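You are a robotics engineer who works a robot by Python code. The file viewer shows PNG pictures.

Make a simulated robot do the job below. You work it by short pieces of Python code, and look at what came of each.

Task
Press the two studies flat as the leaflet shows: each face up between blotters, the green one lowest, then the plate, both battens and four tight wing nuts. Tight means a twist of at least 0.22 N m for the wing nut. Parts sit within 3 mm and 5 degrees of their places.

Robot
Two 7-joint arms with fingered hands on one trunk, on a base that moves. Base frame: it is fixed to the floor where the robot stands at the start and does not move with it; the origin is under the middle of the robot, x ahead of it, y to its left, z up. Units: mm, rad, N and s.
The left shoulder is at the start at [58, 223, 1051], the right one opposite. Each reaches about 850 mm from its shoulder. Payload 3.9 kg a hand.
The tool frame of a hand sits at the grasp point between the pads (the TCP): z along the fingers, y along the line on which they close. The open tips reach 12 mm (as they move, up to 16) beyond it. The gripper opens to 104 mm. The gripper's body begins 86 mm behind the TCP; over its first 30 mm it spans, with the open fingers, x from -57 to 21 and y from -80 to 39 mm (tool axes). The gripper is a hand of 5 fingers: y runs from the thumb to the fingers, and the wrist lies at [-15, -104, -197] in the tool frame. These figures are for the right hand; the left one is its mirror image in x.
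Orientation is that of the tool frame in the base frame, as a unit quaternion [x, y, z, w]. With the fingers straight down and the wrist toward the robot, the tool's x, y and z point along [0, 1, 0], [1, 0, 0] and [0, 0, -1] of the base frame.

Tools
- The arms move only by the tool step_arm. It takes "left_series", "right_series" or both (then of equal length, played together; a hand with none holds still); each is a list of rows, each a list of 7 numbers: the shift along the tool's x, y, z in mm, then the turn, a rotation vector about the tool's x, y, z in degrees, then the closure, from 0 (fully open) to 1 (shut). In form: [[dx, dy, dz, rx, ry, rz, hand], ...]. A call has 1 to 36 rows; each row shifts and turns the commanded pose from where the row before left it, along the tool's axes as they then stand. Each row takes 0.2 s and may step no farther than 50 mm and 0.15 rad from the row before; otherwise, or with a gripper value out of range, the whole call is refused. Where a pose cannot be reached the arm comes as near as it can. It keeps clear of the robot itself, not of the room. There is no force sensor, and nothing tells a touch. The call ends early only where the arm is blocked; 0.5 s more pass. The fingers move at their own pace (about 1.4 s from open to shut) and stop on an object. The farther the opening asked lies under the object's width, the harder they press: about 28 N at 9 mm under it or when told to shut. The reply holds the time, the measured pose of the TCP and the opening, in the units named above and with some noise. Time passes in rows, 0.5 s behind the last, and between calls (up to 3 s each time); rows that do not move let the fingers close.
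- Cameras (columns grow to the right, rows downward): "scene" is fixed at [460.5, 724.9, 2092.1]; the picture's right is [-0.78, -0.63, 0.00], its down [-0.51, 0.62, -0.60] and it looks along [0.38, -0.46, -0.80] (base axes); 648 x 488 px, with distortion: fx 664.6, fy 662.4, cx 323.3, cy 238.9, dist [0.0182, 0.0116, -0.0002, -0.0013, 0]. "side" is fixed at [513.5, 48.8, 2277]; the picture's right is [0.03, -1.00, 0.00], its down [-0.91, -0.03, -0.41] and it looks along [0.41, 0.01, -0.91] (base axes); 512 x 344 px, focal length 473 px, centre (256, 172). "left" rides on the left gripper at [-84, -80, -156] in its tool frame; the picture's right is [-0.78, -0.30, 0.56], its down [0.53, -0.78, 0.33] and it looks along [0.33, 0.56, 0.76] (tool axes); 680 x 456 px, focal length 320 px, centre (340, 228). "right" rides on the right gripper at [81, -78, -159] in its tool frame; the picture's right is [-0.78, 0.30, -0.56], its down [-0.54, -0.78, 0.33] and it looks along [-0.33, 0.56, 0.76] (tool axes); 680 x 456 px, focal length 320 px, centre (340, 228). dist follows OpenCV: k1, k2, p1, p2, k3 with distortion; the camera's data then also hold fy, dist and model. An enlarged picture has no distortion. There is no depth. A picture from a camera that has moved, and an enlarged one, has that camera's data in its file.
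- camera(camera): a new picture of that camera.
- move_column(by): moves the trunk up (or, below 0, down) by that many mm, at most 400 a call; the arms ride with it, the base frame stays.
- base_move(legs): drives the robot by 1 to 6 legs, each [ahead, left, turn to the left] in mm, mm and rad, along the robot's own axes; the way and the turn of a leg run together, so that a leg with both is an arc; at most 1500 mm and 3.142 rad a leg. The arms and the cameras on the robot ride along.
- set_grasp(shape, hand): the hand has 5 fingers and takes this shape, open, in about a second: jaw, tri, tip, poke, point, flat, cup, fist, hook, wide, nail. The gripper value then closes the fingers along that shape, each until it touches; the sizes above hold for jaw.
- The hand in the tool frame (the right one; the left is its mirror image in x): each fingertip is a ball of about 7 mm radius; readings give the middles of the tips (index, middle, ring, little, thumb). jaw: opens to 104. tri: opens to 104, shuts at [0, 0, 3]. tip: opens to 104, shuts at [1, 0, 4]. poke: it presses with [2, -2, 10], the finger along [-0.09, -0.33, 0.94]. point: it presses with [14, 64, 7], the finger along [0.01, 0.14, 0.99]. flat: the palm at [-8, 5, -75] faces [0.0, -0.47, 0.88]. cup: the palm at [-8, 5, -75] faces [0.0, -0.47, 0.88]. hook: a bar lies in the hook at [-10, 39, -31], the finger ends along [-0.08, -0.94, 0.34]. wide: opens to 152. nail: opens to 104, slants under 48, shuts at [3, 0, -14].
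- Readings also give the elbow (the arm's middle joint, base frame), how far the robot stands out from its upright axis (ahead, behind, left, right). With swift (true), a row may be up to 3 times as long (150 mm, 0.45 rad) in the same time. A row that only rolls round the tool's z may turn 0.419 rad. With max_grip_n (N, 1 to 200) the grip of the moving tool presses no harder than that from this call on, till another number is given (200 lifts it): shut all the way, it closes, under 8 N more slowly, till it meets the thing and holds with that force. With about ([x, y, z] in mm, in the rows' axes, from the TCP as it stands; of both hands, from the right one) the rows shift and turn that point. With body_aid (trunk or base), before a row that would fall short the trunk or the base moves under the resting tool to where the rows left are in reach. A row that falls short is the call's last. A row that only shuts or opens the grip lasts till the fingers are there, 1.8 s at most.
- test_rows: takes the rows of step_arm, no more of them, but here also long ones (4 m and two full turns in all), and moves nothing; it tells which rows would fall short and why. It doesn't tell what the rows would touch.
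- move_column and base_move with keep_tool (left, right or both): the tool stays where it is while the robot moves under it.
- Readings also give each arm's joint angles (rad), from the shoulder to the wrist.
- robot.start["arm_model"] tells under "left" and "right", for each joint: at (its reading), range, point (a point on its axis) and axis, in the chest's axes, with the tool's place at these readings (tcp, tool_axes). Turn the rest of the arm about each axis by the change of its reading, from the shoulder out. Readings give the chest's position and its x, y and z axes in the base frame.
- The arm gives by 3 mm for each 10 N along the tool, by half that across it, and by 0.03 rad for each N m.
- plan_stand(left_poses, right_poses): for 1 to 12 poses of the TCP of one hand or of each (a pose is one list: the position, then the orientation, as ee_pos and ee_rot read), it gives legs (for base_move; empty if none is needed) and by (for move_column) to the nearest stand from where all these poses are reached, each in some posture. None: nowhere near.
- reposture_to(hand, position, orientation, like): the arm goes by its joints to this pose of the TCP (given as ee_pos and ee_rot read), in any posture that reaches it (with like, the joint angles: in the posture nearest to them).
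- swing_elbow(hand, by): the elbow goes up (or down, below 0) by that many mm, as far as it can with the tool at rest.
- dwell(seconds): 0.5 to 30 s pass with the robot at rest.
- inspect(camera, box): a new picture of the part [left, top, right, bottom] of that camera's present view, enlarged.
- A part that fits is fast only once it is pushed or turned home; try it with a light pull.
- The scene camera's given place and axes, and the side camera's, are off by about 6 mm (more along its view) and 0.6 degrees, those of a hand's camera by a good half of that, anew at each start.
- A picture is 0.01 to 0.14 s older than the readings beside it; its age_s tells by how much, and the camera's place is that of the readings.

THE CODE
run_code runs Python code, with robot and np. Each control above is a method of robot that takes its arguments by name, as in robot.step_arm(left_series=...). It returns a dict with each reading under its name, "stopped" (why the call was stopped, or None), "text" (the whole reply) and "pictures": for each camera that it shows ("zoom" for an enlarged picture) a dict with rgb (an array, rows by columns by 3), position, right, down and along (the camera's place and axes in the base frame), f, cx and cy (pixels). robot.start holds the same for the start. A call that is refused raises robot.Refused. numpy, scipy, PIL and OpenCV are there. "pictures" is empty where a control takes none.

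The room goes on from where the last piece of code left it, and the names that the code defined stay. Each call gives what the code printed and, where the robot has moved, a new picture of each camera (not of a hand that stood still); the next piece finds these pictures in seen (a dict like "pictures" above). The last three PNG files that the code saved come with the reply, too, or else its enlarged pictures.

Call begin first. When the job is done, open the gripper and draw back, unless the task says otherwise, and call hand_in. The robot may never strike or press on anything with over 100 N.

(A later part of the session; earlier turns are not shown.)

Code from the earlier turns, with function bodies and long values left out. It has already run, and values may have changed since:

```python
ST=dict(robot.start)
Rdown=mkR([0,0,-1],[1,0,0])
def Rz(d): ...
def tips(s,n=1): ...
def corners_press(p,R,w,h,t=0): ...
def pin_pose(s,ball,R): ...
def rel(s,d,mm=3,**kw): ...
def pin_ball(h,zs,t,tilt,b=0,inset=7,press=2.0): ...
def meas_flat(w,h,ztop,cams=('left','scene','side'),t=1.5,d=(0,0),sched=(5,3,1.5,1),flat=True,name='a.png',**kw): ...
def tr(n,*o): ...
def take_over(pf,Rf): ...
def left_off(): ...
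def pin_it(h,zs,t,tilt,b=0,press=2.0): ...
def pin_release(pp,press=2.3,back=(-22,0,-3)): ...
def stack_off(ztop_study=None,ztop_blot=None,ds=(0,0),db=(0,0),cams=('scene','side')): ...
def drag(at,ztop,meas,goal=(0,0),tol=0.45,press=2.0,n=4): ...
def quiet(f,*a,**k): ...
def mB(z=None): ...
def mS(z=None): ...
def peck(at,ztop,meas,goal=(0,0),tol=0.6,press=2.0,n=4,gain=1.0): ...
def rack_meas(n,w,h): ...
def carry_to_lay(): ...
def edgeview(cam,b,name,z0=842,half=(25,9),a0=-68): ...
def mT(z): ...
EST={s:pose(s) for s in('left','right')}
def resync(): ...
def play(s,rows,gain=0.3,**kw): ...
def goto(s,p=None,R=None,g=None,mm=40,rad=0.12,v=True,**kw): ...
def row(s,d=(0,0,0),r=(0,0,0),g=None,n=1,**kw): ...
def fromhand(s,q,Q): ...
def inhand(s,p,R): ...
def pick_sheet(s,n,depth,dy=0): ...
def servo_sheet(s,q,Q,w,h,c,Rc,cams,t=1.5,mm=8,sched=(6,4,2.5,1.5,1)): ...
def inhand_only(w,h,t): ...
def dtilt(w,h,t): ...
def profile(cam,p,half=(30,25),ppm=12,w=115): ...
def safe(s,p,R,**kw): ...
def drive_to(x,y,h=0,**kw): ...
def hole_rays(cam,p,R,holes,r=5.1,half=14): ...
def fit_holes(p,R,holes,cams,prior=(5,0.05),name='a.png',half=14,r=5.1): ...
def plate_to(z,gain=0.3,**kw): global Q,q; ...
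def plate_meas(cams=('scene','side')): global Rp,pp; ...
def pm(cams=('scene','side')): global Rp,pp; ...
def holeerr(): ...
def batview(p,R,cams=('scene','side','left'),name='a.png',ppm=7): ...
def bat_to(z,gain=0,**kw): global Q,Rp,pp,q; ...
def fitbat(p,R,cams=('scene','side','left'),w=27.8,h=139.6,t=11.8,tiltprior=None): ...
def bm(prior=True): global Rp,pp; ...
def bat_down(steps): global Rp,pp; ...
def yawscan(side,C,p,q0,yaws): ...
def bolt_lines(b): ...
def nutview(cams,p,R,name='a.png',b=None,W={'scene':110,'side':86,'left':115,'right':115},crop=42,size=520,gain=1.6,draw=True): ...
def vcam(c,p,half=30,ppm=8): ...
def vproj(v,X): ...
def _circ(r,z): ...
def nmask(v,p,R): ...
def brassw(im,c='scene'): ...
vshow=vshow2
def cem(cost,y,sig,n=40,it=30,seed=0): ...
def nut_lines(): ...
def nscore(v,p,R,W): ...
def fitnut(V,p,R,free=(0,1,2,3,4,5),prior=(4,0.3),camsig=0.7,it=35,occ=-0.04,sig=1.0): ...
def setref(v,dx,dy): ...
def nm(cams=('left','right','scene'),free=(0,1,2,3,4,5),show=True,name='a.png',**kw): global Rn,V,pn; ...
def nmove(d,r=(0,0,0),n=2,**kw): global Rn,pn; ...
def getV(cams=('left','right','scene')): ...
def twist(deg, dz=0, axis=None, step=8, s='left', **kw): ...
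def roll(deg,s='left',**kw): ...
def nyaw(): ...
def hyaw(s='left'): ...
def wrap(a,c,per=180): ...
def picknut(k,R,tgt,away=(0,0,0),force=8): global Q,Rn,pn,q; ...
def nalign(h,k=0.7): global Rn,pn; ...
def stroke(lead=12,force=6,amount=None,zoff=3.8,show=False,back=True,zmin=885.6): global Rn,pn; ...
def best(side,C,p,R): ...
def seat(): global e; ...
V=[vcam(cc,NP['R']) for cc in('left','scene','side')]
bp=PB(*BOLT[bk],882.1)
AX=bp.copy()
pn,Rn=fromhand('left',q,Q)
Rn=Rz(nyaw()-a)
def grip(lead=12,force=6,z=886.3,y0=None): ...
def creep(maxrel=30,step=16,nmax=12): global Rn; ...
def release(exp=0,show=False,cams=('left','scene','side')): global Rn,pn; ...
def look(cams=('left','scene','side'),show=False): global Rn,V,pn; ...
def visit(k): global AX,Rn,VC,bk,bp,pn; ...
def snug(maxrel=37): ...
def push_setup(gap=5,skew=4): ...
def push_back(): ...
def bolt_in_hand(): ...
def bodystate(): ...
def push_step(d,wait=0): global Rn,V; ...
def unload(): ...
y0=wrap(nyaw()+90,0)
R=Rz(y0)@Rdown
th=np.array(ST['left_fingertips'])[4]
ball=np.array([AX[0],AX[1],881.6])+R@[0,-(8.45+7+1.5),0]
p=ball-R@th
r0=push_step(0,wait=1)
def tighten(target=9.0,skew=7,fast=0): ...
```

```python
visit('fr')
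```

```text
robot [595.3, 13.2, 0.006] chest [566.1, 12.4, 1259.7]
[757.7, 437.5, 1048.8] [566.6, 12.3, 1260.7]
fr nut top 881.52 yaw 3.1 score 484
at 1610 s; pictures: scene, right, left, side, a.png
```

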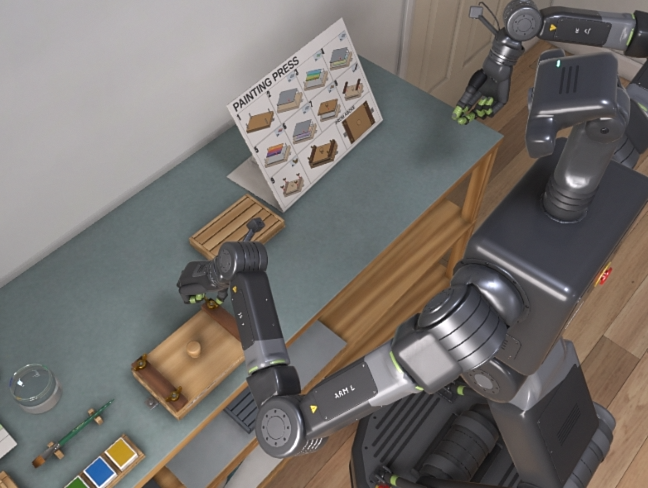

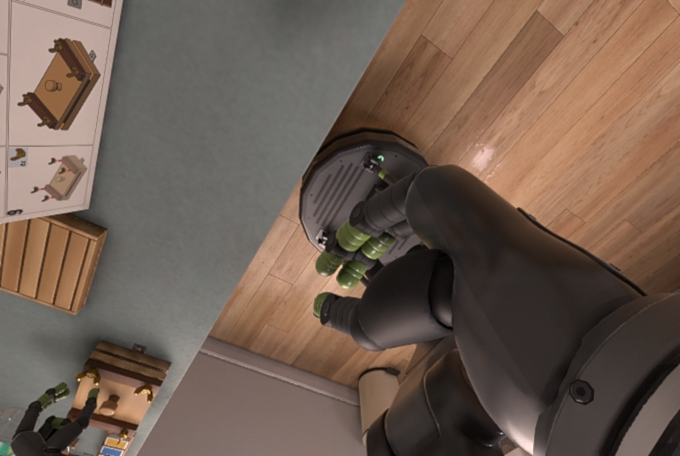

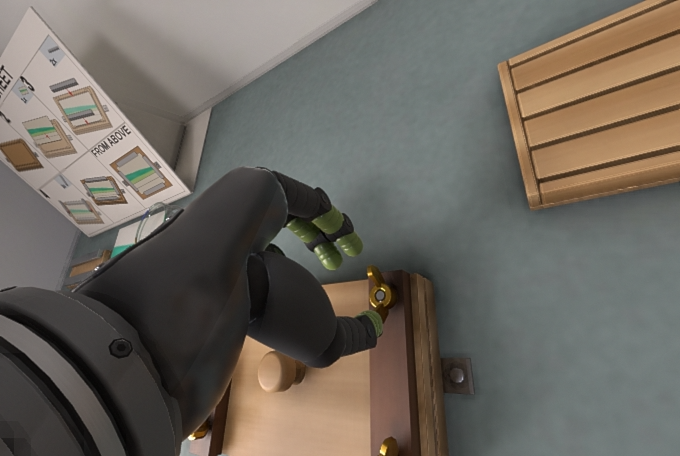

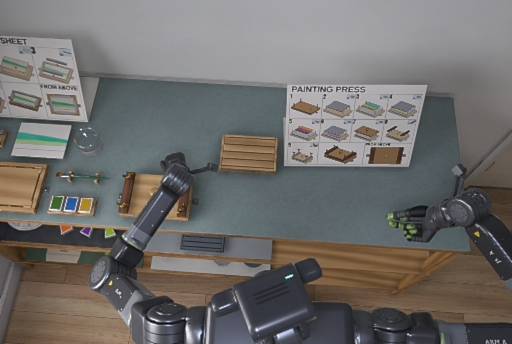

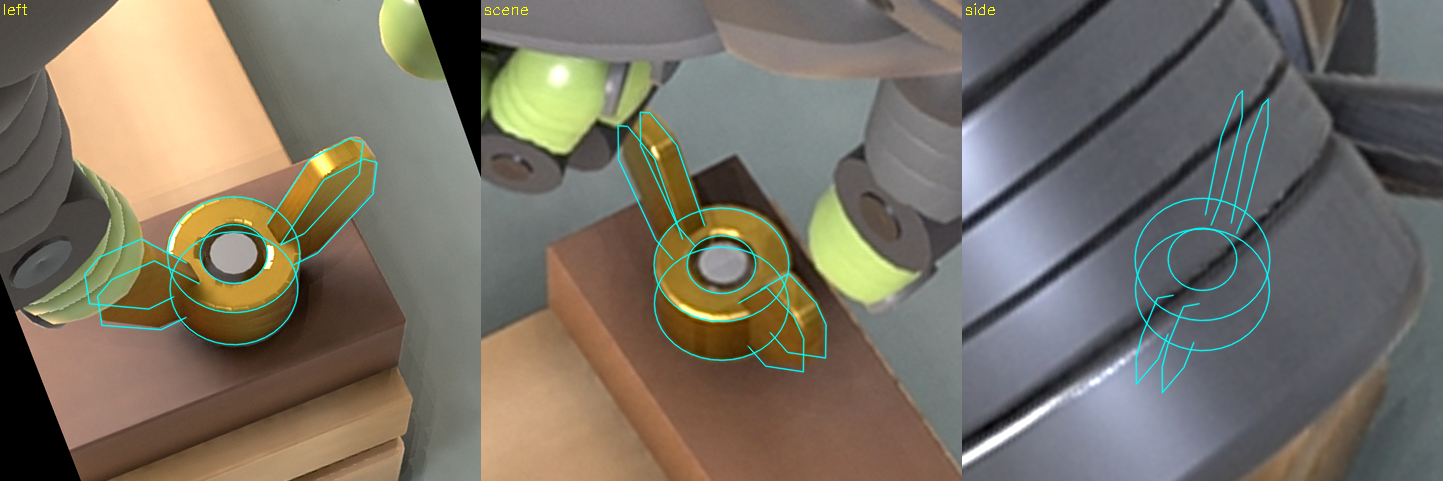

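```python
tighten(target=9.0,skew=7)
```

```text
setup hand yaw -94 35.7 [ -0.2 -26.5   3. ] elbow [845.5, 407.5, 1110.1]
cmd 10.5 give cam 0.0 read 0.3 (x -0.5 z 0.4) nut 2.7 lever 18.3 thumb -26.5 chest [567.3, 12.3, 1260.7]
cmd 11.5 give cam 1.9 read 0.4 (x -0.1 z -0.4) nut 2.7 lever 18.0 thumb -26.5 chest [567.3, 12.4, 1260.7]
base 0.7
cmd 17.0 give cam 1.2 read 0.8 (x 0.7 z 1.1) nut 3.7 lever 15.9 thumb -27.3 chest [567.3, 12.8, 1260.7]
cmd 19.0 give cam 4.0 read 2.9 (x 0.2 z -0.2) nut 3.5 lever 16.9 thumb -27.3 chest [568.3, 12.8, 1260.5]
cmd 21.0 give cam 3.1 read 3.2 (x -0.0 z 0.7) nut -1.7 lever 17.4 thumb -25.4 chest [568.4, 13.3, 1260.5]
cmd 23.0 give cam 3.3 read 3.5 (x -1.0 z 0.4) nut -6.9 lever 17.4 thumb -25.4 chest [566.8, 15.6, 1259.8]
cmd 25.0 give cam 3.4 read 3.6 (x -0.7 z -0.3) nut -11.9 lever 16.7 thumb -25.4 chest [566.7, 15.7, 1259.8]
cmd 27.0 give cam 5.0 read 4.9 (x 0.9 z -0.1) nut -16.4 lever 15.2 thumb -25.4 chest [566.8, 15.8, 1259.8]
cmd 27.0 give cam 5.3 read 5.1 (x 0.8 z -0.5) nut -17.8 lever 14.9 thumb -25.4 chest [567.0, 15.9, 1259.8]
give 4.6 lever 14.9 turned 20.6 done False
cmd 4.0 give cam -1.0 read -1.5 (x -0.6 z -0.5) nut -17.4 lever 12.3 thumb -24.6 chest [567.6, 13.3, 1261.4]
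fr nut top 881.30 yaw -16.9 score 447
at 1638 s; pictures: scene, side, a.png
```

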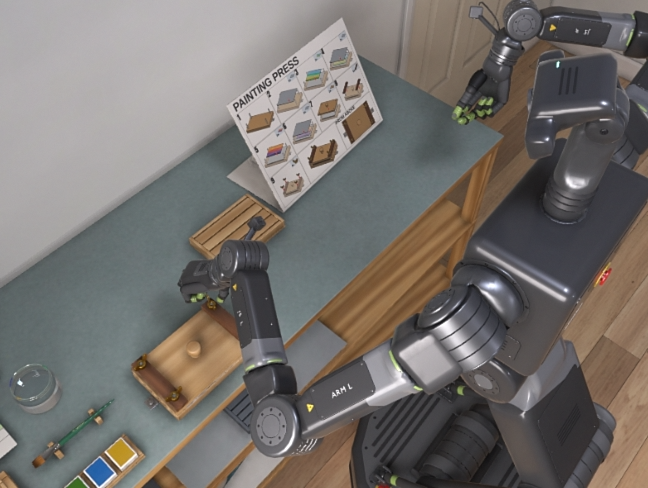

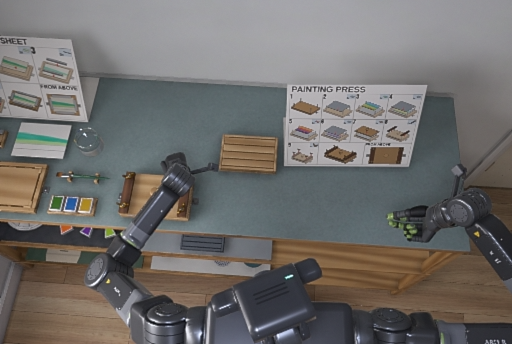

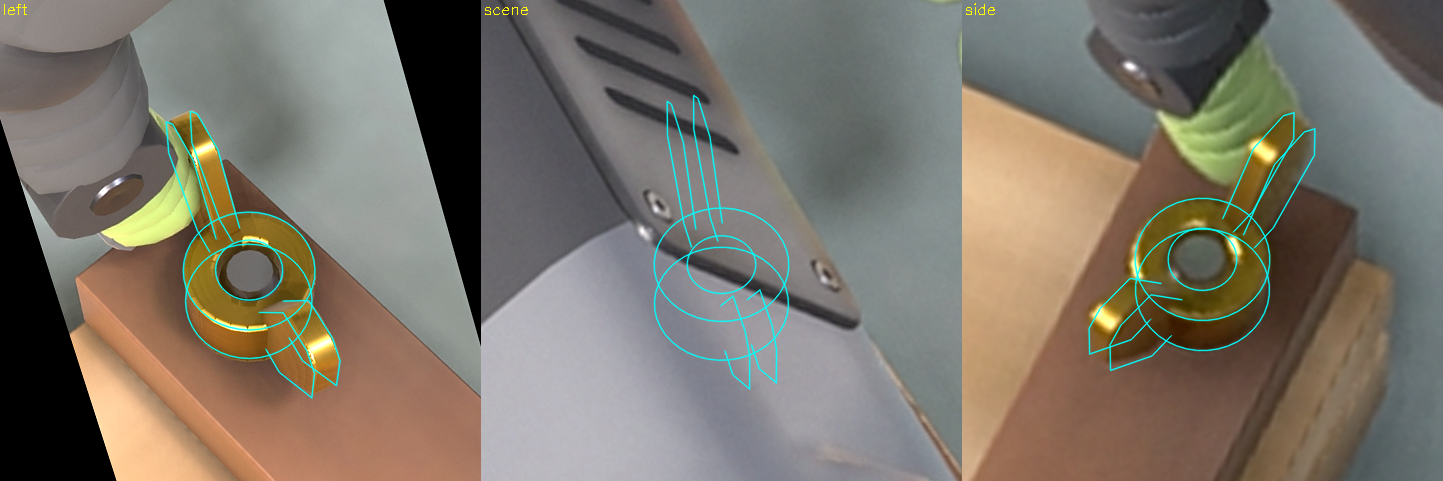

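```python
tighten(target=9.0,skew=7)
```

```text
setup hand yaw -114 36.3 [  0.4 -24.6   2.5] elbow [875.9, 370.3, 1126.4]
cmd 11.2 give cam 0.3 read -1.3 (x 0.2 z -0.8) nut -18.0 lever 17.6 thumb -24.6 chest [567.6, 12.2, 1259.4]
cmd 12.2 give cam 0.7 read -0.1 (x -1.4 z -0.8) nut -18.0 lever 17.4 thumb -24.6 chest [567.5, 12.2, 1259.4]
base -0.1
cmd 17.7 give cam 2.0 read 1.3 (x -0.4 z 0.5) nut -17.4 lever 18.0 thumb -27.1 chest [567.5, 12.5, 1259.4]
cmd 19.7 give cam 1.6 read 1.8 (x -0.7 z 1.0) nut -17.0 lever 18.1 thumb -28.9 chest [567.5, 12.8, 1259.4]
cmd 21.7 give cam 3.2 read 3.1 (x -0.1 z 0.4) nut -17.6 lever 15.8 thumb -28.9 chest [568.3, 13.4, 1258.2]
cmd 23.7 give cam 5.5 read 5.3 (x -0.2 z 0.3) nut -21.0 lever 15.6 thumb -25.7 chest [569.0, 14.7, 1258.2]
cmd 25.0 give cam 6.4 read 6.1 (x -0.7 z -0.1) nut -25.1 lever 16.8 thumb -26.2 chest [569.4, 14.8, 1258.2]
cmd 26.3 give cam 6.1 read 5.3 (x -0.7 z 0.6) nut -27.1 lever 17.4 thumb -26.2 chest [569.3, 14.8, 1258.2]
cmd 27.6 give cam 6.0 read 5.6 (x -0.9 z 1.8) nut -31.9 lever 17.3 thumb -26.2 chest [569.2, 14.9, 1258.2]
cmd 28.9 give cam 8.6 read 7.6 (x -0.5 z -0.0) nut -32.5 lever 15.1 thumb -26.5 chest [569.3, 15.0, 1258.2]
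cmd 30.2 give cam 7.2 read 6.7 (x -0.7 z 1.0) nut -35.6 lever 16.3 thumb -26.5 chest [569.5, 15.1, 1258.2]
cmd 30.2 give cam 7.2 read 6.8 (x -0.8 z 1.0) nut -35.7 lever 16.4 thumb -26.5 chest [569.5, 15.1, 1258.2]
give 7.1 lever 16.4 turned 17.7 done False
cmd 7.2 give cam 2.8 read 1.6 (x -0.2 z -0.3) nut -36.2 lever 10.3 thumb -25.3 chest [568.4, 13.6, 1257.9]
fr nut top 881.23 yaw -34.4 score 429
at 1673 s; pictures: scene, side, a.png
```

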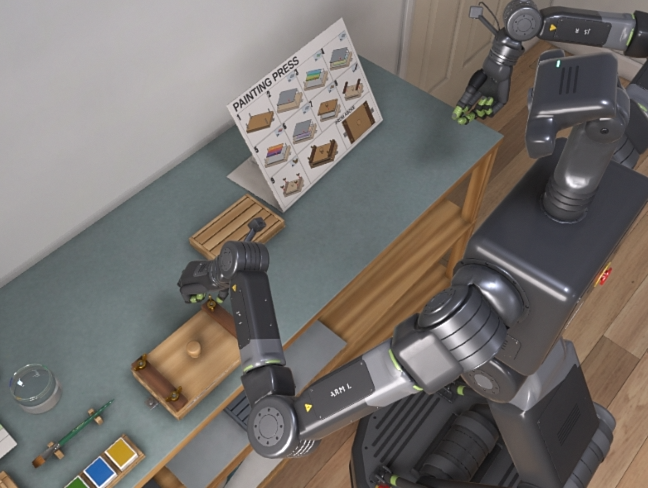

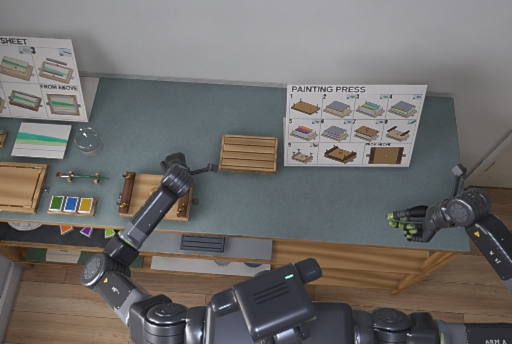

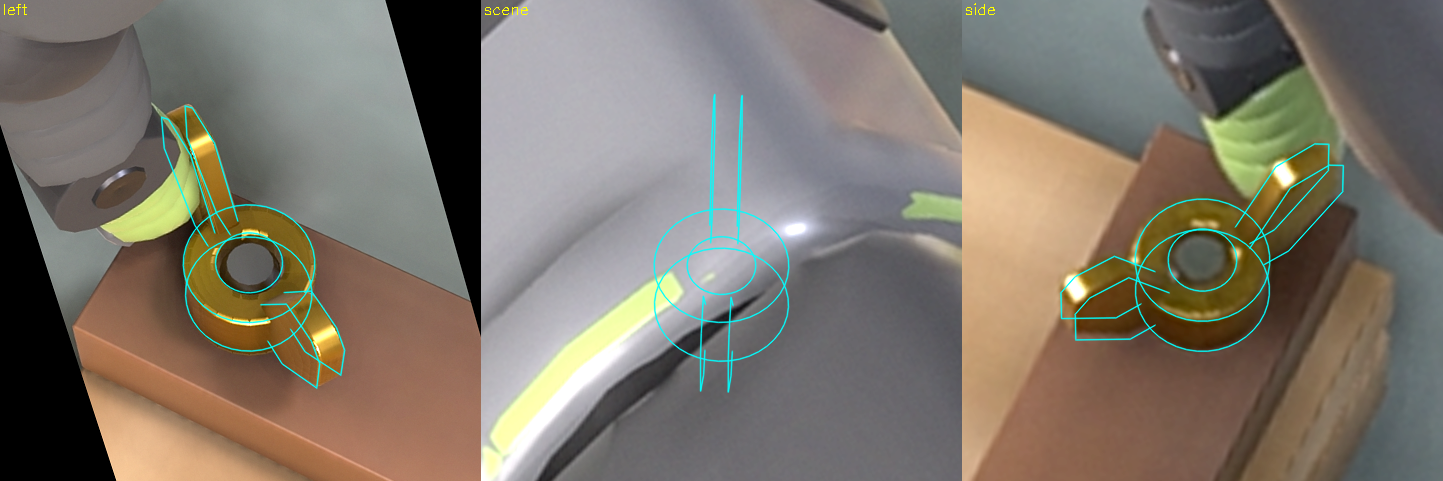

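```python
visit('fl');tighten(target=9.0,skew=7)
```

```text
robot [601.9, 205.6, -0.0] chest [572.3, 205.8, 1259.3]
[768.9, 631.6, 1059.2] [571.7, 203.6, 1258.7]
fl nut top 881.30 yaw -76.9 score 591
setup hand yaw 6 36.3 [ -0.9 -25.3   2.1] elbow [757.7, 649.0, 1067.2]
cmd 10.7 give cam 0.3 read -0.1 (x 0.1 z 0.3) nut -75.1 lever 15.4 thumb -25.3 chest [571.7, 203.7, 1258.9]
cmd 11.7 give cam 0.5 read 0.2 (x 1.1 z 0.2) nut -75.1 lever 15.8 thumb -25.3 chest [571.6, 203.7, 1258.9]
base 0.2
cmd 17.2 give cam 0.6 read -0.4 (x 1.0 z 1.0) nut -75.3 lever 15.5 thumb -28.3 chest [571.6, 202.8, 1259.1]
cmd 19.2 give cam 1.1 read 1.5 (x 1.9 z 0.8) nut -75.5 lever 15.9 thumb -27.7 chest [570.7, 203.2, 1260.5]
cmd 21.2 give cam 3.5 read 3.8 (x 1.4 z 0.9) nut -75.8 lever 14.5 thumb -28.1 chest [570.2, 203.2, 1260.4]
cmd 23.2 give cam 4.6 read 6.0 (x 1.3 z 0.4) nut -83.8 lever 14.1 thumb -25.8 chest [569.5, 203.7, 1260.0]
cmd 24.5 give cam 4.7 read 4.4 (x 0.2 z -0.9) nut -87.5 lever 14.0 thumb -25.8 chest [568.5, 203.3, 1260.0]
cmd 26.5 give cam 4.7 read 5.2 (x -0.3 z -0.4) nut -91.7 lever 12.8 thumb -27.4 chest [568.3, 203.2, 1260.0]
cmd 26.5 give cam 4.8 read 5.2 (x -0.4 z -0.5) nut -93.0 lever 13.5 thumb -26.3 chest [568.2, 203.3, 1260.0]
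give 4.8 lever 13.5 turned 17.9 done False
cmd 3.5 give cam 1.2 read -0.1 (x -1.0 z 0.1) nut -94.6 lever 10.2 thumb -25.3 chest [571.6, 204.2, 1259.6]
fl nut top 881.27 yaw -93.7 score 540
at 1703 s; pictures: scene, right, left, side, a.png
```

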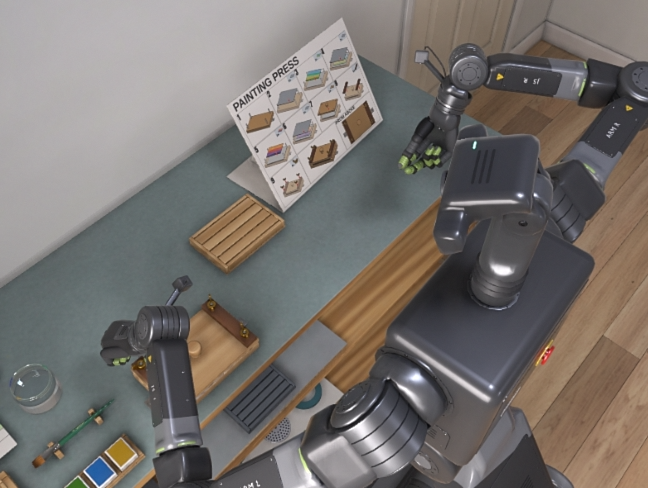

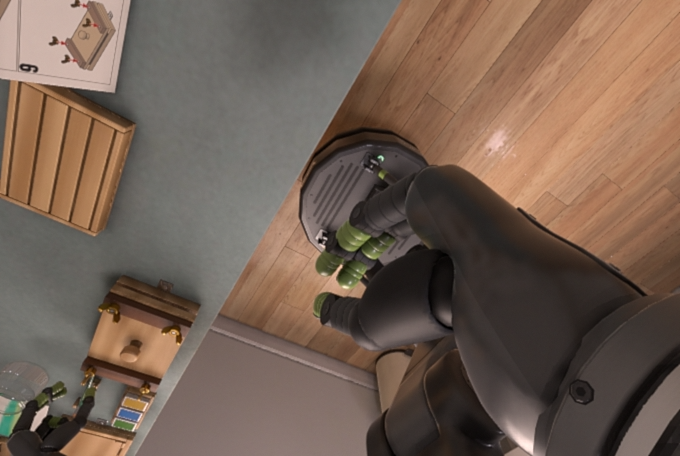

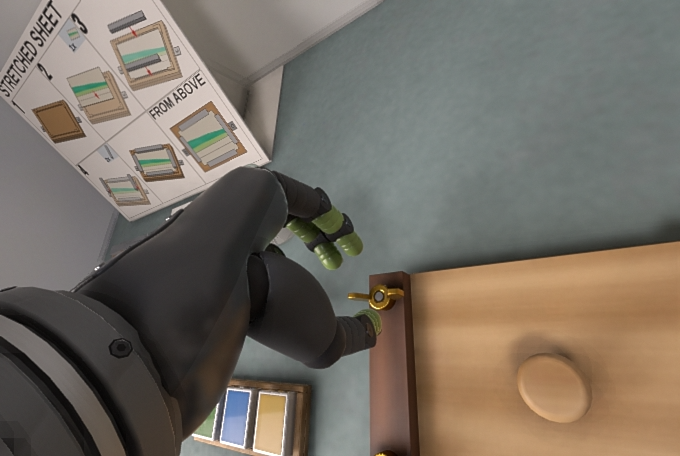

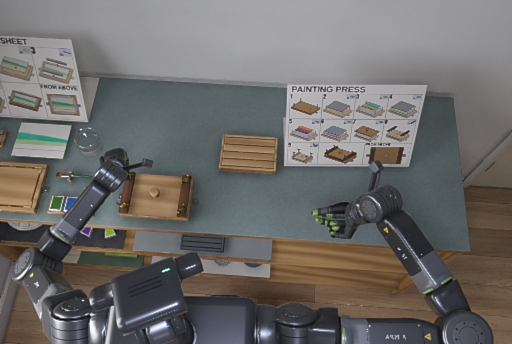

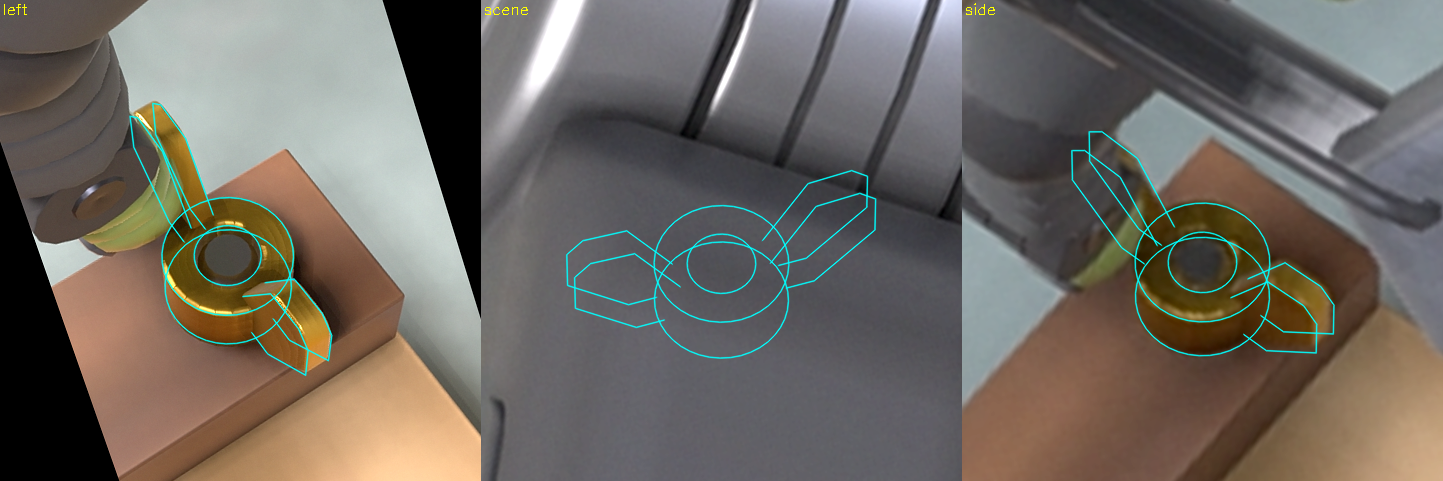

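```python
LEV=18.5
tighten(target=9.0,skew=7)
```

```text
setup hand yaw -11 36.0 [ -0.3 -25.3   2.5] elbow [754.4, 659.9, 1080.2]
cmd 10.4 give cam 0.8 read -0.1 (x 0.2 z -0.4) nut -93.4 lever 18.3 thumb -25.3 chest [571.3, 203.0, 1260.1]
cmd 11.4 give cam 0.6 read -0.1 (x -1.3 z 0.2) nut -93.3 lever 20.8 thumb -25.3 chest [571.3, 202.9, 1260.1]
base 0.3
cmd 16.9 give cam 1.5 read 1.1 (x 0.2 z -0.1) nut -93.0 lever 17.7 thumb -26.8 chest [570.9, 202.9, 1260.1]
cmd 18.9 give cam 0.2 read 1.8 (x -0.5 z 1.0) nut -92.7 lever 18.5 thumb -26.8 chest [571.0, 203.4, 1259.5]
cmd 20.9 give cam 3.4 read 3.5 (x -0.2 z -0.0) nut -93.2 lever 18.3 thumb -26.8 chest [570.3, 203.5, 1258.4]
cmd 22.9 give cam 4.4 read 4.3 (x -1.4 z -0.6) nut -99.6 lever 17.6 thumb -25.6 chest [568.2, 204.6, 1259.8]
cmd 24.9 give cam 6.5 read 6.1 (x -1.2 z -0.3) nut -102.5 lever 17.4 thumb -25.6 chest [568.0, 204.7, 1260.2]
cmd 26.2 give cam 5.2 read 5.6 (x -1.1 z -0.1) nut -106.2 lever 19.0 thumb -25.6 chest [567.9, 204.7, 1260.2]
cmd 27.5 give cam 6.5 read 5.8 (x -1.6 z 1.0) nut -109.6 lever 18.2 thumb -27.3 chest [568.0, 204.8, 1260.2]
cmd 28.8 give cam 6.5 read 6.6 (x 0.0 z -0.1) nut -111.6 lever 16.1 thumb -26.2 chest [567.7, 204.7, 1260.2]
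cmd 28.8 give cam 6.5 read 6.6 (x 0.0 z -0.2) nut -111.6 lever 16.2 thumb -26.2 chest [567.7, 204.7, 1260.2]
give 6.2 lever 16.2 turned 18.3 done False
cmd 5.8 give cam 0.7 read 0.9 (x -1.0 z -0.1) nut -113.6 lever 13.2 thumb -26.1 chest [571.3, 204.9, 1259.7]
fl nut top 881.42 yaw -112.5 score 484
at 1733 s; pictures: scene, side, a.png
```

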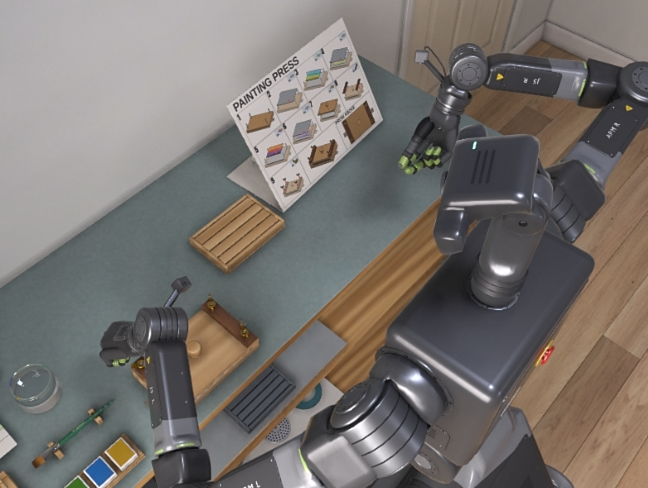

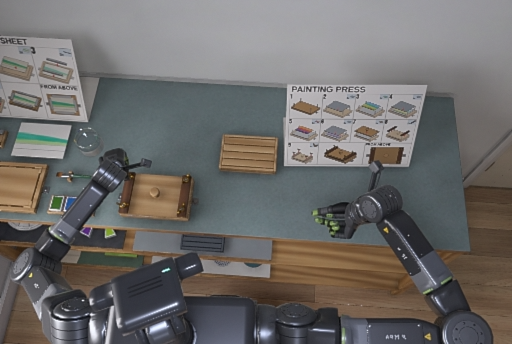

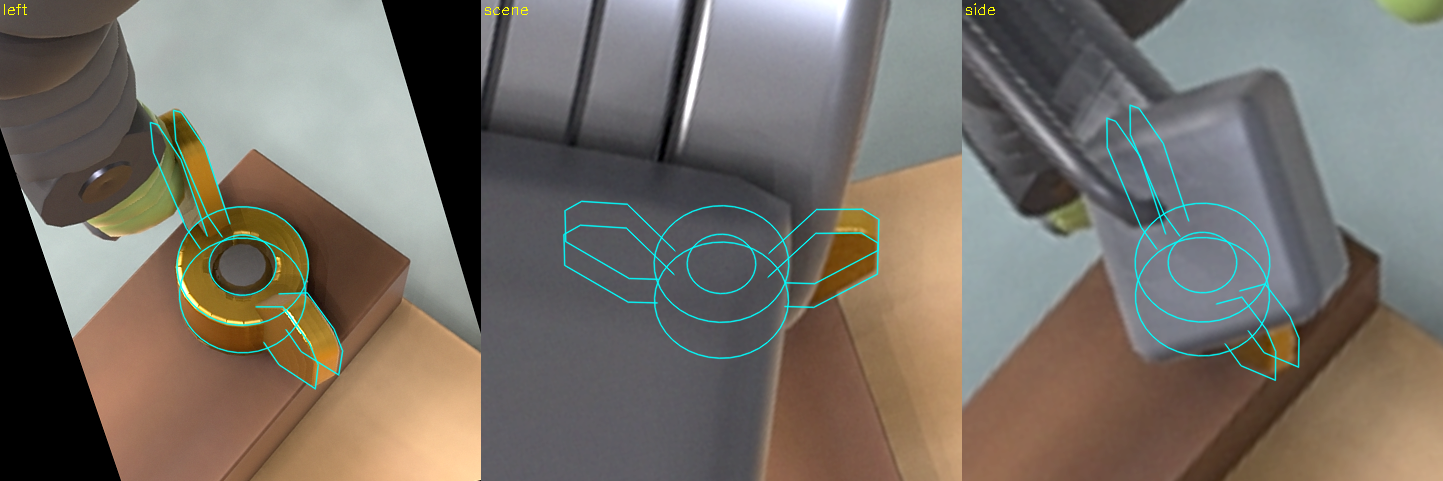

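```python
LEV=17.5
visit('nr');tighten(target=9.0,skew=7)
```

```text
robot [500.7, 18.1, -0.0] chest [472.1, 14.5, 1258.9]
[662.5, 454.5, 1057.7] [473.1, 16.3, 1259.7]
nr nut top 881.28 yaw -26.3 score 420
setup hand yaw -123 36.6 [  0.5 -26.1   3.1] elbow [790.2, 369.7, 1131.9]
cmd 11.1 give cam 0.3 read -1.3 (x -0.3 z -0.3) nut -26.3 lever 18.6 thumb -26.1 chest [473.7, 16.4, 1258.4]
cmd 12.1 give cam 0.2 read -0.3 (x 1.2 z -0.7) nut -26.3 lever 18.2 thumb -26.1 chest [473.7, 16.4, 1258.4]
base -0.3
cmd 17.6 give cam 1.9 read 1.1 (x 0.8 z -0.1) nut -25.9 lever 16.2 thumb -27.7 chest [473.4, 16.2, 1259.6]
cmd 19.6 give cam 0.0 read 1.7 (x 1.2 z 1.6) nut -25.9 lever 17.0 thumb -28.4 chest [473.3, 16.5, 1259.6]
cmd 21.6 give cam 3.9 read 2.5 (x 2.1 z 0.3) nut -26.6 lever 15.6 thumb -28.2 chest [473.6, 16.6, 1260.5]
cmd 23.6 give cam 4.5 read 4.3 (x 0.6 z -0.0) nut -35.7 lever 15.7 thumb -25.2 chest [474.0, 18.1, 1261.2]
cmd 24.9 give cam 4.5 read 4.6 (x 1.5 z -0.0) nut -37.1 lever 15.1 thumb -26.3 chest [474.1, 18.1, 1261.2]
cmd 26.2 give cam 6.0 read 5.8 (x 2.0 z -0.2) nut -39.0 lever 13.4 thumb -26.3 chest [474.1, 18.2, 1261.2]
cmd 27.5 give cam 6.4 read 5.8 (x -0.6 z -0.9) nut -42.3 lever 16.6 thumb -25.8 chest [474.3, 18.2, 1261.2]
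cmd 28.8 give cam 7.6 read 5.9 (x 2.2 z -0.3) nut -43.5 lever 12.2 thumb -27.6 chest [474.3, 18.3, 1261.2]
cmd 28.8 give cam 7.7 read 6.0 (x 2.2 z -0.4) nut -45.5 lever 11.8 thumb -26.5 chest [474.4, 18.3, 1261.2]
give 7.1 lever 11.8 turned 19.2 done False
cmd 5.8 give cam -0.7 read -1.0 (x 2.0 z 0.7) nut -45.4 lever 9.9 thumb -25.5 chest [474.0, 16.6, 1260.1]
nr nut top 881.29 yaw -45.6 score 458
at 1770 s; pictures: scene, right, left, side, a.png
```

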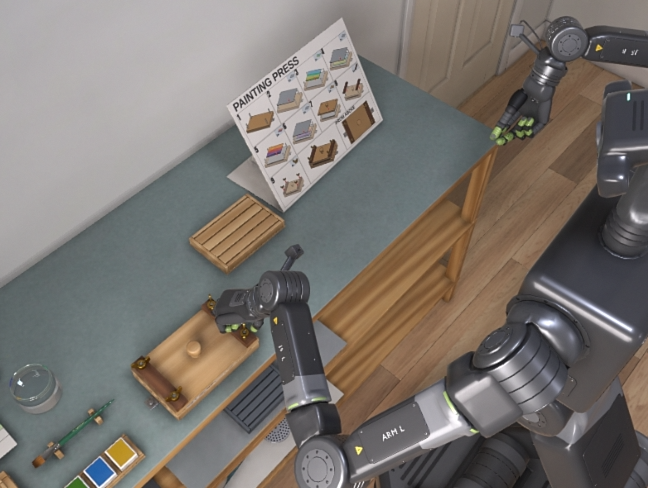

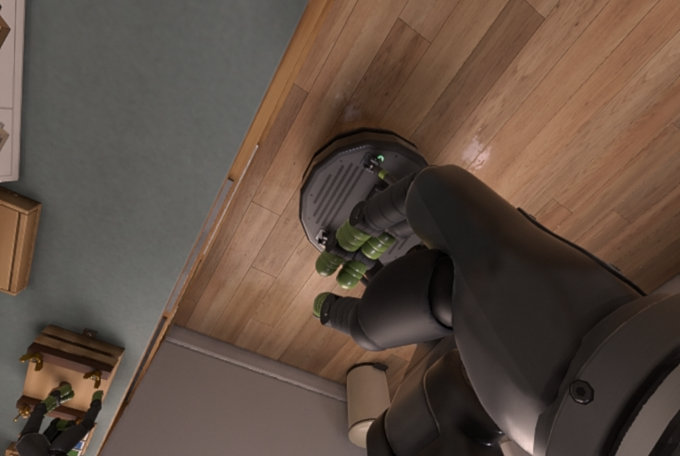

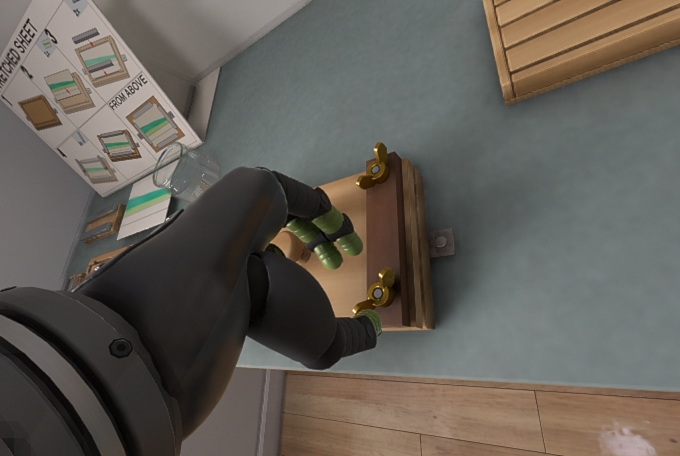

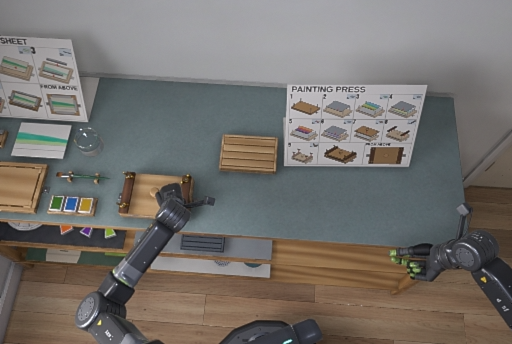

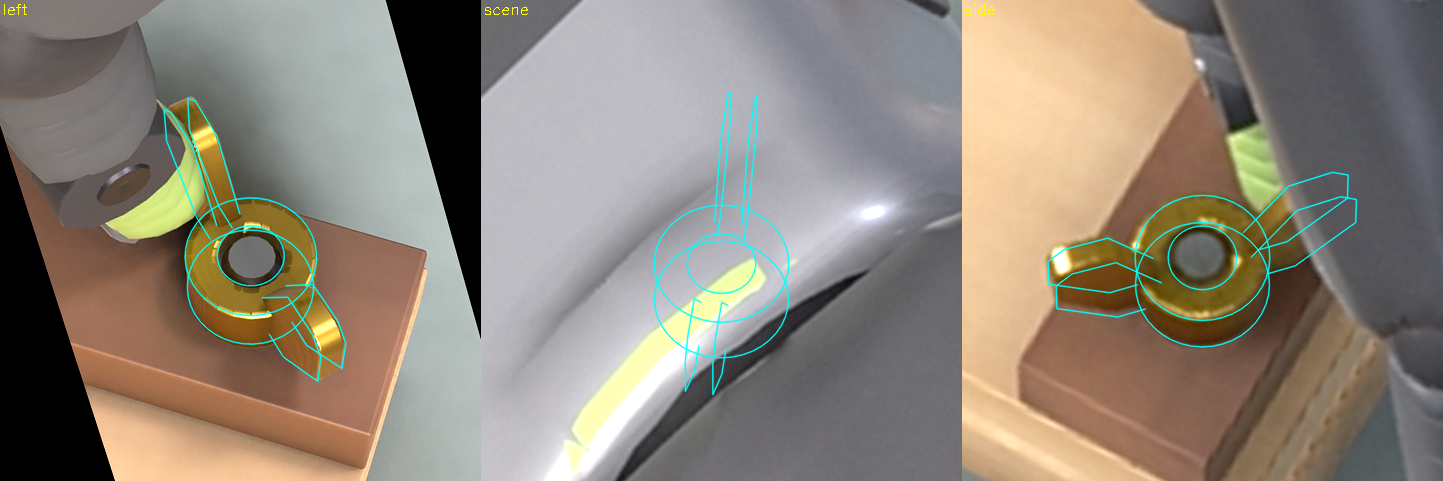

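```python
LEV=18
tighten(target=9.0,skew=7)
```

```text
setup hand yaw 37 36.6 [  0.  -25.    2.7] elbow [661.1, 429.8, 1039.1]
cmd 10.3 give cam 0.2 read 0.5 (x -0.2 z 0.1) nut -45.9 lever 18.7 thumb -25.0 chest [472.5, 16.5, 1259.6]
cmd 11.3 give cam -0.1 read -1.2 (x -0.4 z -0.3) nut -45.6 lever 18.2 thumb -25.0 chest [472.5, 16.5, 1259.6]
base -0.1
cmd 16.8 give cam 0.2 read 0.7 (x 0.4 z 1.4) nut -44.9 lever 18.4 thumb -27.2 chest [472.4, 16.3, 1259.6]
cmd 18.8 give cam 1.4 read 2.1 (x 0.4 z 1.7) nut -44.5 lever 18.3 thumb -26.7 chest [472.1, 15.2, 1258.8]
cmd 20.8 give cam 2.9 read 2.8 (x -1.0 z 0.8) nut -45.3 lever 17.4 thumb -28.3 chest [471.6, 14.8, 1258.8]
cmd 22.8 give cam 6.4 read 5.7 (x -0.4 z -0.7) nut -45.0 lever 17.9 thumb -27.2 chest [470.2, 15.3, 1258.1]
cmd 24.1 give cam 7.5 read 6.6 (x -0.4 z -0.9) nut -46.6 lever 17.4 thumb -26.3 chest [471.9, 15.3, 1259.3]
cmd 25.4 give cam 5.8 read 6.9 (x 0.0 z 0.7) nut -50.9 lever 16.2 thumb -26.3 chest [471.6, 15.3, 1259.3]
cmd 26.7 give cam 7.7 read 6.9 (x 0.5 z -0.9) nut -52.9 lever 15.5 thumb -26.7 chest [468.8, 14.0, 1259.3]
cmd 28.0 give cam 7.5 read 7.5 (x -0.8 z 0.8) nut -56.8 lever 17.6 thumb -26.7 chest [469.0, 13.9, 1259.3]
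cmd 29.3 give cam 8.1 read 7.7 (x -0.7 z 0.1) nut -61.5 lever 16.7 thumb -27.1 chest [468.9, 13.8, 1259.3]
cmd 30.6 give cam 7.9 read 7.6 (x -0.6 z -0.2) nut -68.0 lever 16.7 thumb -25.7 chest [468.7, 13.8, 1259.3]
cmd 30.6 give cam 6.1 read 7.1 (x -0.4 z 0.2) nut -68.0 lever 16.8 thumb -25.7 chest [468.9, 13.8, 1259.3]
give 6.7 lever 16.8 turned 22.4 done False
cmd 7.6 give cam -0.7 read -0.7 (x -0.2 z 1.2) nut -68.9 lever 11.5 thumb -24.7 chest [472.0, 16.2, 1257.9]
nr nut top 881.11 yaw -68.3 score 473
at 1804 s; pictures: scene, side, a.png
```

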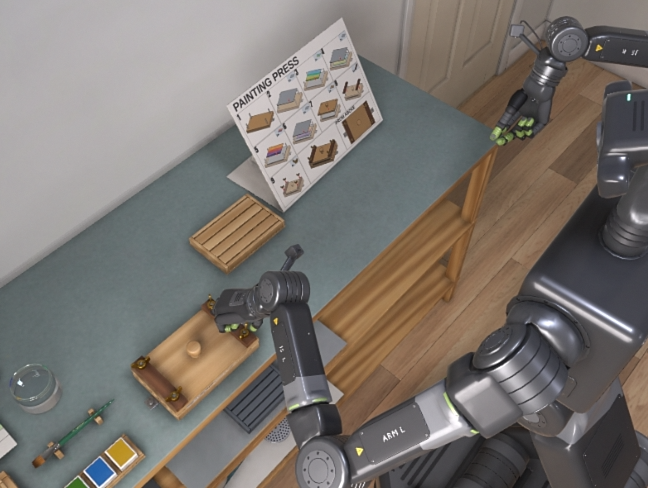

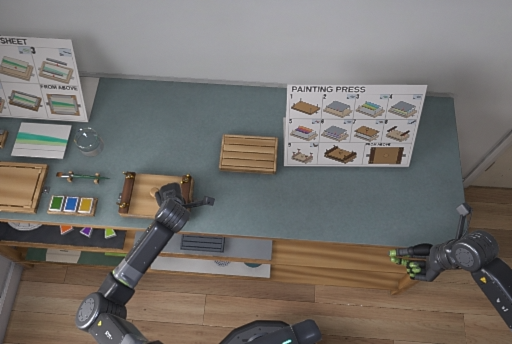

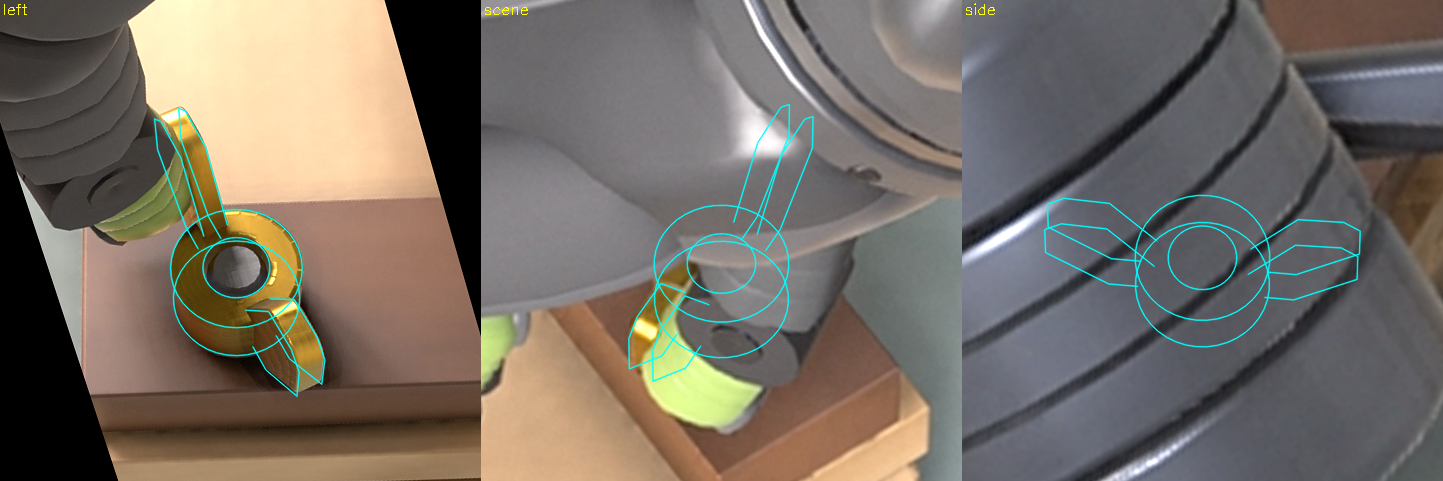

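```python
tighten(target=9.0,skew=7)
```

```text
setup hand yaw 15 36.4 [  0.3 -24.7   2. ] elbow [647.9, 461.8, 1054.4]
cmd 10.4 give cam 0.3 read 0.2 (x -0.2 z -0.6) nut -67.9 lever 19.0 thumb -24.7 chest [472.7, 16.8, 1258.7]
cmd 11.4 give cam 1.8 read 0.9 (x -0.5 z -1.2) nut -67.7 lever 19.4 thumb -24.7 chest [472.7, 16.8, 1258.7]
base 0.8
cmd 16.9 give cam -0.6 read 0.6 (x -0.6 z -0.2) nut -66.7 lever 18.9 thumb -28.9 chest [472.1, 16.7, 1259.5]
cmd 18.9 give cam 1.7 read 1.1 (x 0.2 z -0.0) nut -66.7 lever 18.3 thumb -28.9 chest [471.6, 16.5, 1259.4]
cmd 20.9 give cam 5.0 read 4.3 (x 0.6 z 0.3) nut -66.6 lever 18.6 thumb -28.9 chest [471.5, 17.0, 1259.4]
cmd 22.9 give cam 7.1 read 6.7 (x 0.6 z -1.0) nut -67.5 lever 16.2 thumb -27.0 chest [470.8, 14.8, 1259.4]
cmd 24.2 give cam 8.4 read 7.6 (x 0.5 z -1.2) nut -68.4 lever 17.6 thumb -27.0 chest [469.6, 15.6, 1259.5]
cmd 25.5 give cam 7.9 read 7.6 (x 0.3 z -0.7) nut -71.0 lever 17.2 thumb -27.2 chest [469.4, 15.7, 1259.5]
cmd 26.8 give cam 8.5 read 8.0 (x -0.7 z -0.5) nut -73.8 lever 17.3 thumb -27.1 chest [469.2, 15.8, 1259.5]
cmd 28.1 give cam 9.5 read 9.0 (x -0.6 z -0.3) nut -73.7 lever 17.3 thumb -27.1 chest [469.2, 15.7, 1259.5]
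cmd 29.4 give cam 8.0 read 8.5 (x -0.3 z -1.6) nut -81.1 lever 14.9 thumb -25.7 chest [469.4, 15.7, 1259.3]
cmd 30.7 give cam 9.8 read 9.8 (x 0.5 z 0.1) nut -83.6 lever 16.5 thumb -26.8 chest [469.6, 15.7, 1259.3]
cmd 30.7 give cam 10.0 read 9.9 (x 0.6 z -0.0) nut -83.8 lever 16.3 thumb -26.8 chest [469.6, 15.7, 1259.3]
give 9.2 lever 16.3 turned 16.1 done True
cmd 7.7 give cam 1.7 read 2.0 (x -1.3 z -0.4) nut -83.7 lever 13.8 thumb -24.9 chest [472.6, 17.4, 1259.2]
nr nut top 881.06 yaw -84.1 score 426
at 1835 s; pictures: scene, side, a.png
```

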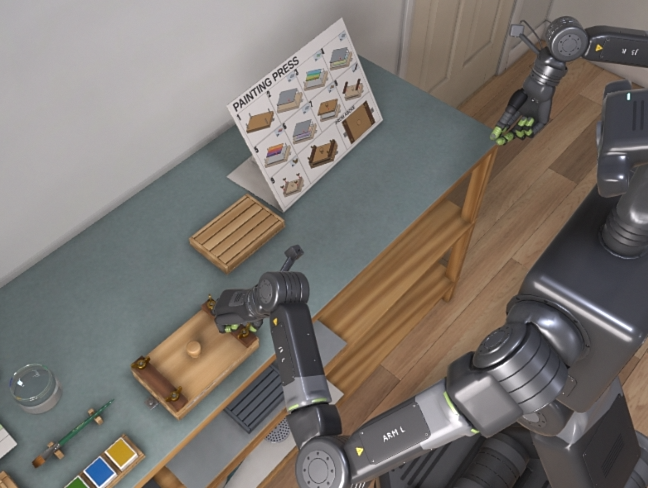

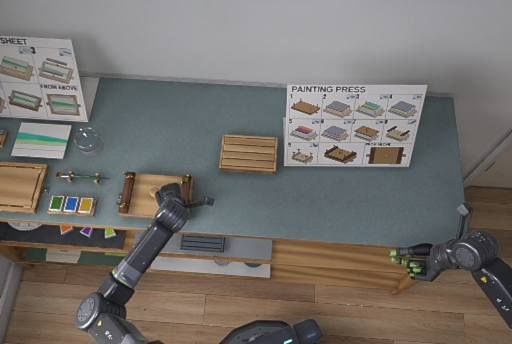

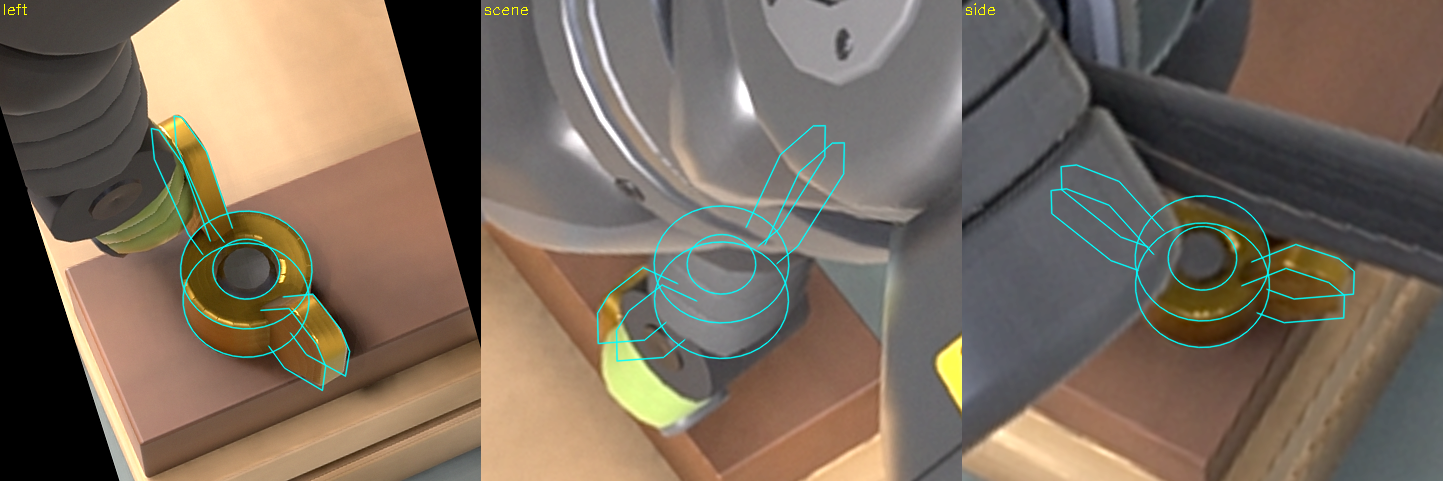

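```python
visit('fl')
LEV=18
for i_ in range(2):
    if tighten(target=9.0,skew=7): break
```

```text
robot [601.6, 199.5, 0.007] chest [572.6, 205.7, 1259.1]
[768.3, 626.0, 1050.0] [572.5, 202.6, 1257.4]
fl nut top 881.23 yaw -112.7 score 499
setup hand yaw -30 36.5 [  0.8 -24.9   2.1] elbow [765.6, 657.4, 1082.8]
cmd 10.1 give cam -0.2 read 0.9 (x 0.5 z 0.6) nut -110.6 lever 19.7 thumb -24.9 chest [572.2, 202.9, 1258.5]
cmd 11.1 give cam 0.5 read 1.0 (x -0.7 z 0.8) nut -110.7 lever 20.7 thumb -24.9 chest [572.1, 203.0, 1258.5]
base 0.6
cmd 16.6 give cam -1.3 read 0.9 (x 0.9 z 1.4) nut -110.7 lever 17.7 thumb -27.9 chest [571.8, 202.9, 1258.5]
cmd 18.6 give cam 0.8 read 2.9 (x 0.6 z 1.2) nut -110.7 lever 17.9 thumb -27.9 chest [570.7, 204.1, 1259.3]
cmd 20.6 give cam 2.5 read 2.6 (x -0.0 z -0.7) nut -110.7 lever 17.0 thumb -28.1 chest [570.4, 204.4, 1259.2]
cmd 22.6 give cam 4.5 read 4.2 (x -0.2 z -0.9) nut -110.6 lever 16.8 thumb -28.1 chest [569.2, 203.9, 1259.1]
cmd 24.6 give cam 5.3 read 6.5 (x -0.5 z -1.1) nut -111.6 lever 17.9 thumb -27.3 chest [568.3, 205.2, 1258.9]
cmd 25.9 give cam 9.5 read 8.8 (x -0.3 z -0.4) nut -115.5 lever 16.7 thumb -27.3 chest [568.0, 205.3, 1258.9]
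cmd 27.2 give cam 8.0 read 7.8 (x -1.7 z -0.0) nut -119.7 lever 17.6 thumb -27.3 chest [567.9, 205.2, 1258.9]
cmd 28.5 give cam 7.4 read 8.1 (x -0.9 z -1.1) nut -121.9 lever 17.2 thumb -27.5 chest [568.1, 205.3, 1258.9]
cmd 29.8 give cam 7.9 read 8.1 (x -1.7 z 0.1) nut -123.5 lever 17.6 thumb -26.6 chest [568.4, 204.5, 1258.3]
cmd 31.1 give cam 7.9 read 8.2 (x -1.3 z -0.2) nut -125.1 lever 18.5 thumb -27.5 chest [568.2, 204.4, 1258.3]
cmd 32.4 give cam 8.6 read 9.3 (x -1.1 z -0.9) nut -130.8 lever 17.1 thumb -27.5 chest [568.1, 204.4, 1258.3]
cmd 32.4 give cam 7.8 read 8.6 (x -0.9 z -0.6) nut -130.8 lever 18.0 thumb -28.4 chest [568.4, 204.3, 1258.3]
give 7.7 lever 18.0 turned 20.1 done False
cmd 9.4 give cam -0.7 read 0.2 (x 0.0 z -0.2) nut -130.7 lever 13.0 thumb -25.2 chest [572.4, 203.2, 1259.1]
fl nut top 881.29 yaw -130.0 score 450
setup hand yaw -47 36.2 [  0.5 -25.2   3.6] elbow [785.4, 646.7, 1090.5]
cmd 10.2 give cam 0.7 read 0.6 (x -0.4 z -0.5) nut -130.6 lever 19.0 thumb -25.2 chest [572.6, 203.2, 1258.9]
cmd 11.2 give cam 1.1 read 0.3 (x -0.3 z 0.2) nut -130.2 lever 19.6 thumb -25.2 chest [572.6, 203.2, 1258.9]
base 0.7
cmd 16.7 give cam -0.5 read -0.6 (x 1.2 z -1.2) nut -130.2 lever 16.2 thumb -27.7 chest [572.2, 203.4, 1258.9]
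cmd 18.7 give cam 0.9 read 0.9 (x 1.1 z 0.7) nut -129.9 lever 17.0 thumb -28.0 chest [571.6, 203.5, 1259.0]
cmd 20.7 give cam 3.0 read 2.7 (x 0.7 z 0.2) nut -130.0 lever 18.2 thumb -28.0 chest [571.2, 204.0, 1259.0]
cmd 22.7 give cam 4.9 read 4.7 (x 0.6 z 0.3) nut -130.3 lever 18.3 thumb -28.0 chest [570.9, 204.7, 1258.5]
cmd 24.7 give cam 6.7 read 7.2 (x -1.8 z -1.0) nut -130.4 lever 20.3 thumb -27.3 chest [569.7, 204.7, 1257.3]
cmd 24.7 give cam 7.3 read 7.6 (x -1.7 z -1.1) nut -130.9 lever 19.8 thumb -26.4 chest [569.4, 204.8, 1258.7]
give 6.7 lever 19.8 turned 0.7 done False
cmd 1.7 give cam 0.4 read 0.3 (x 0.3 z -0.8) nut -130.5 lever 19.7 thumb -26.5 chest [572.0, 201.6, 1257.8]
fl nut top 881.31 yaw -130.3 score 461
at 1896 s; pictures: scene, right, left, side, a.png
```

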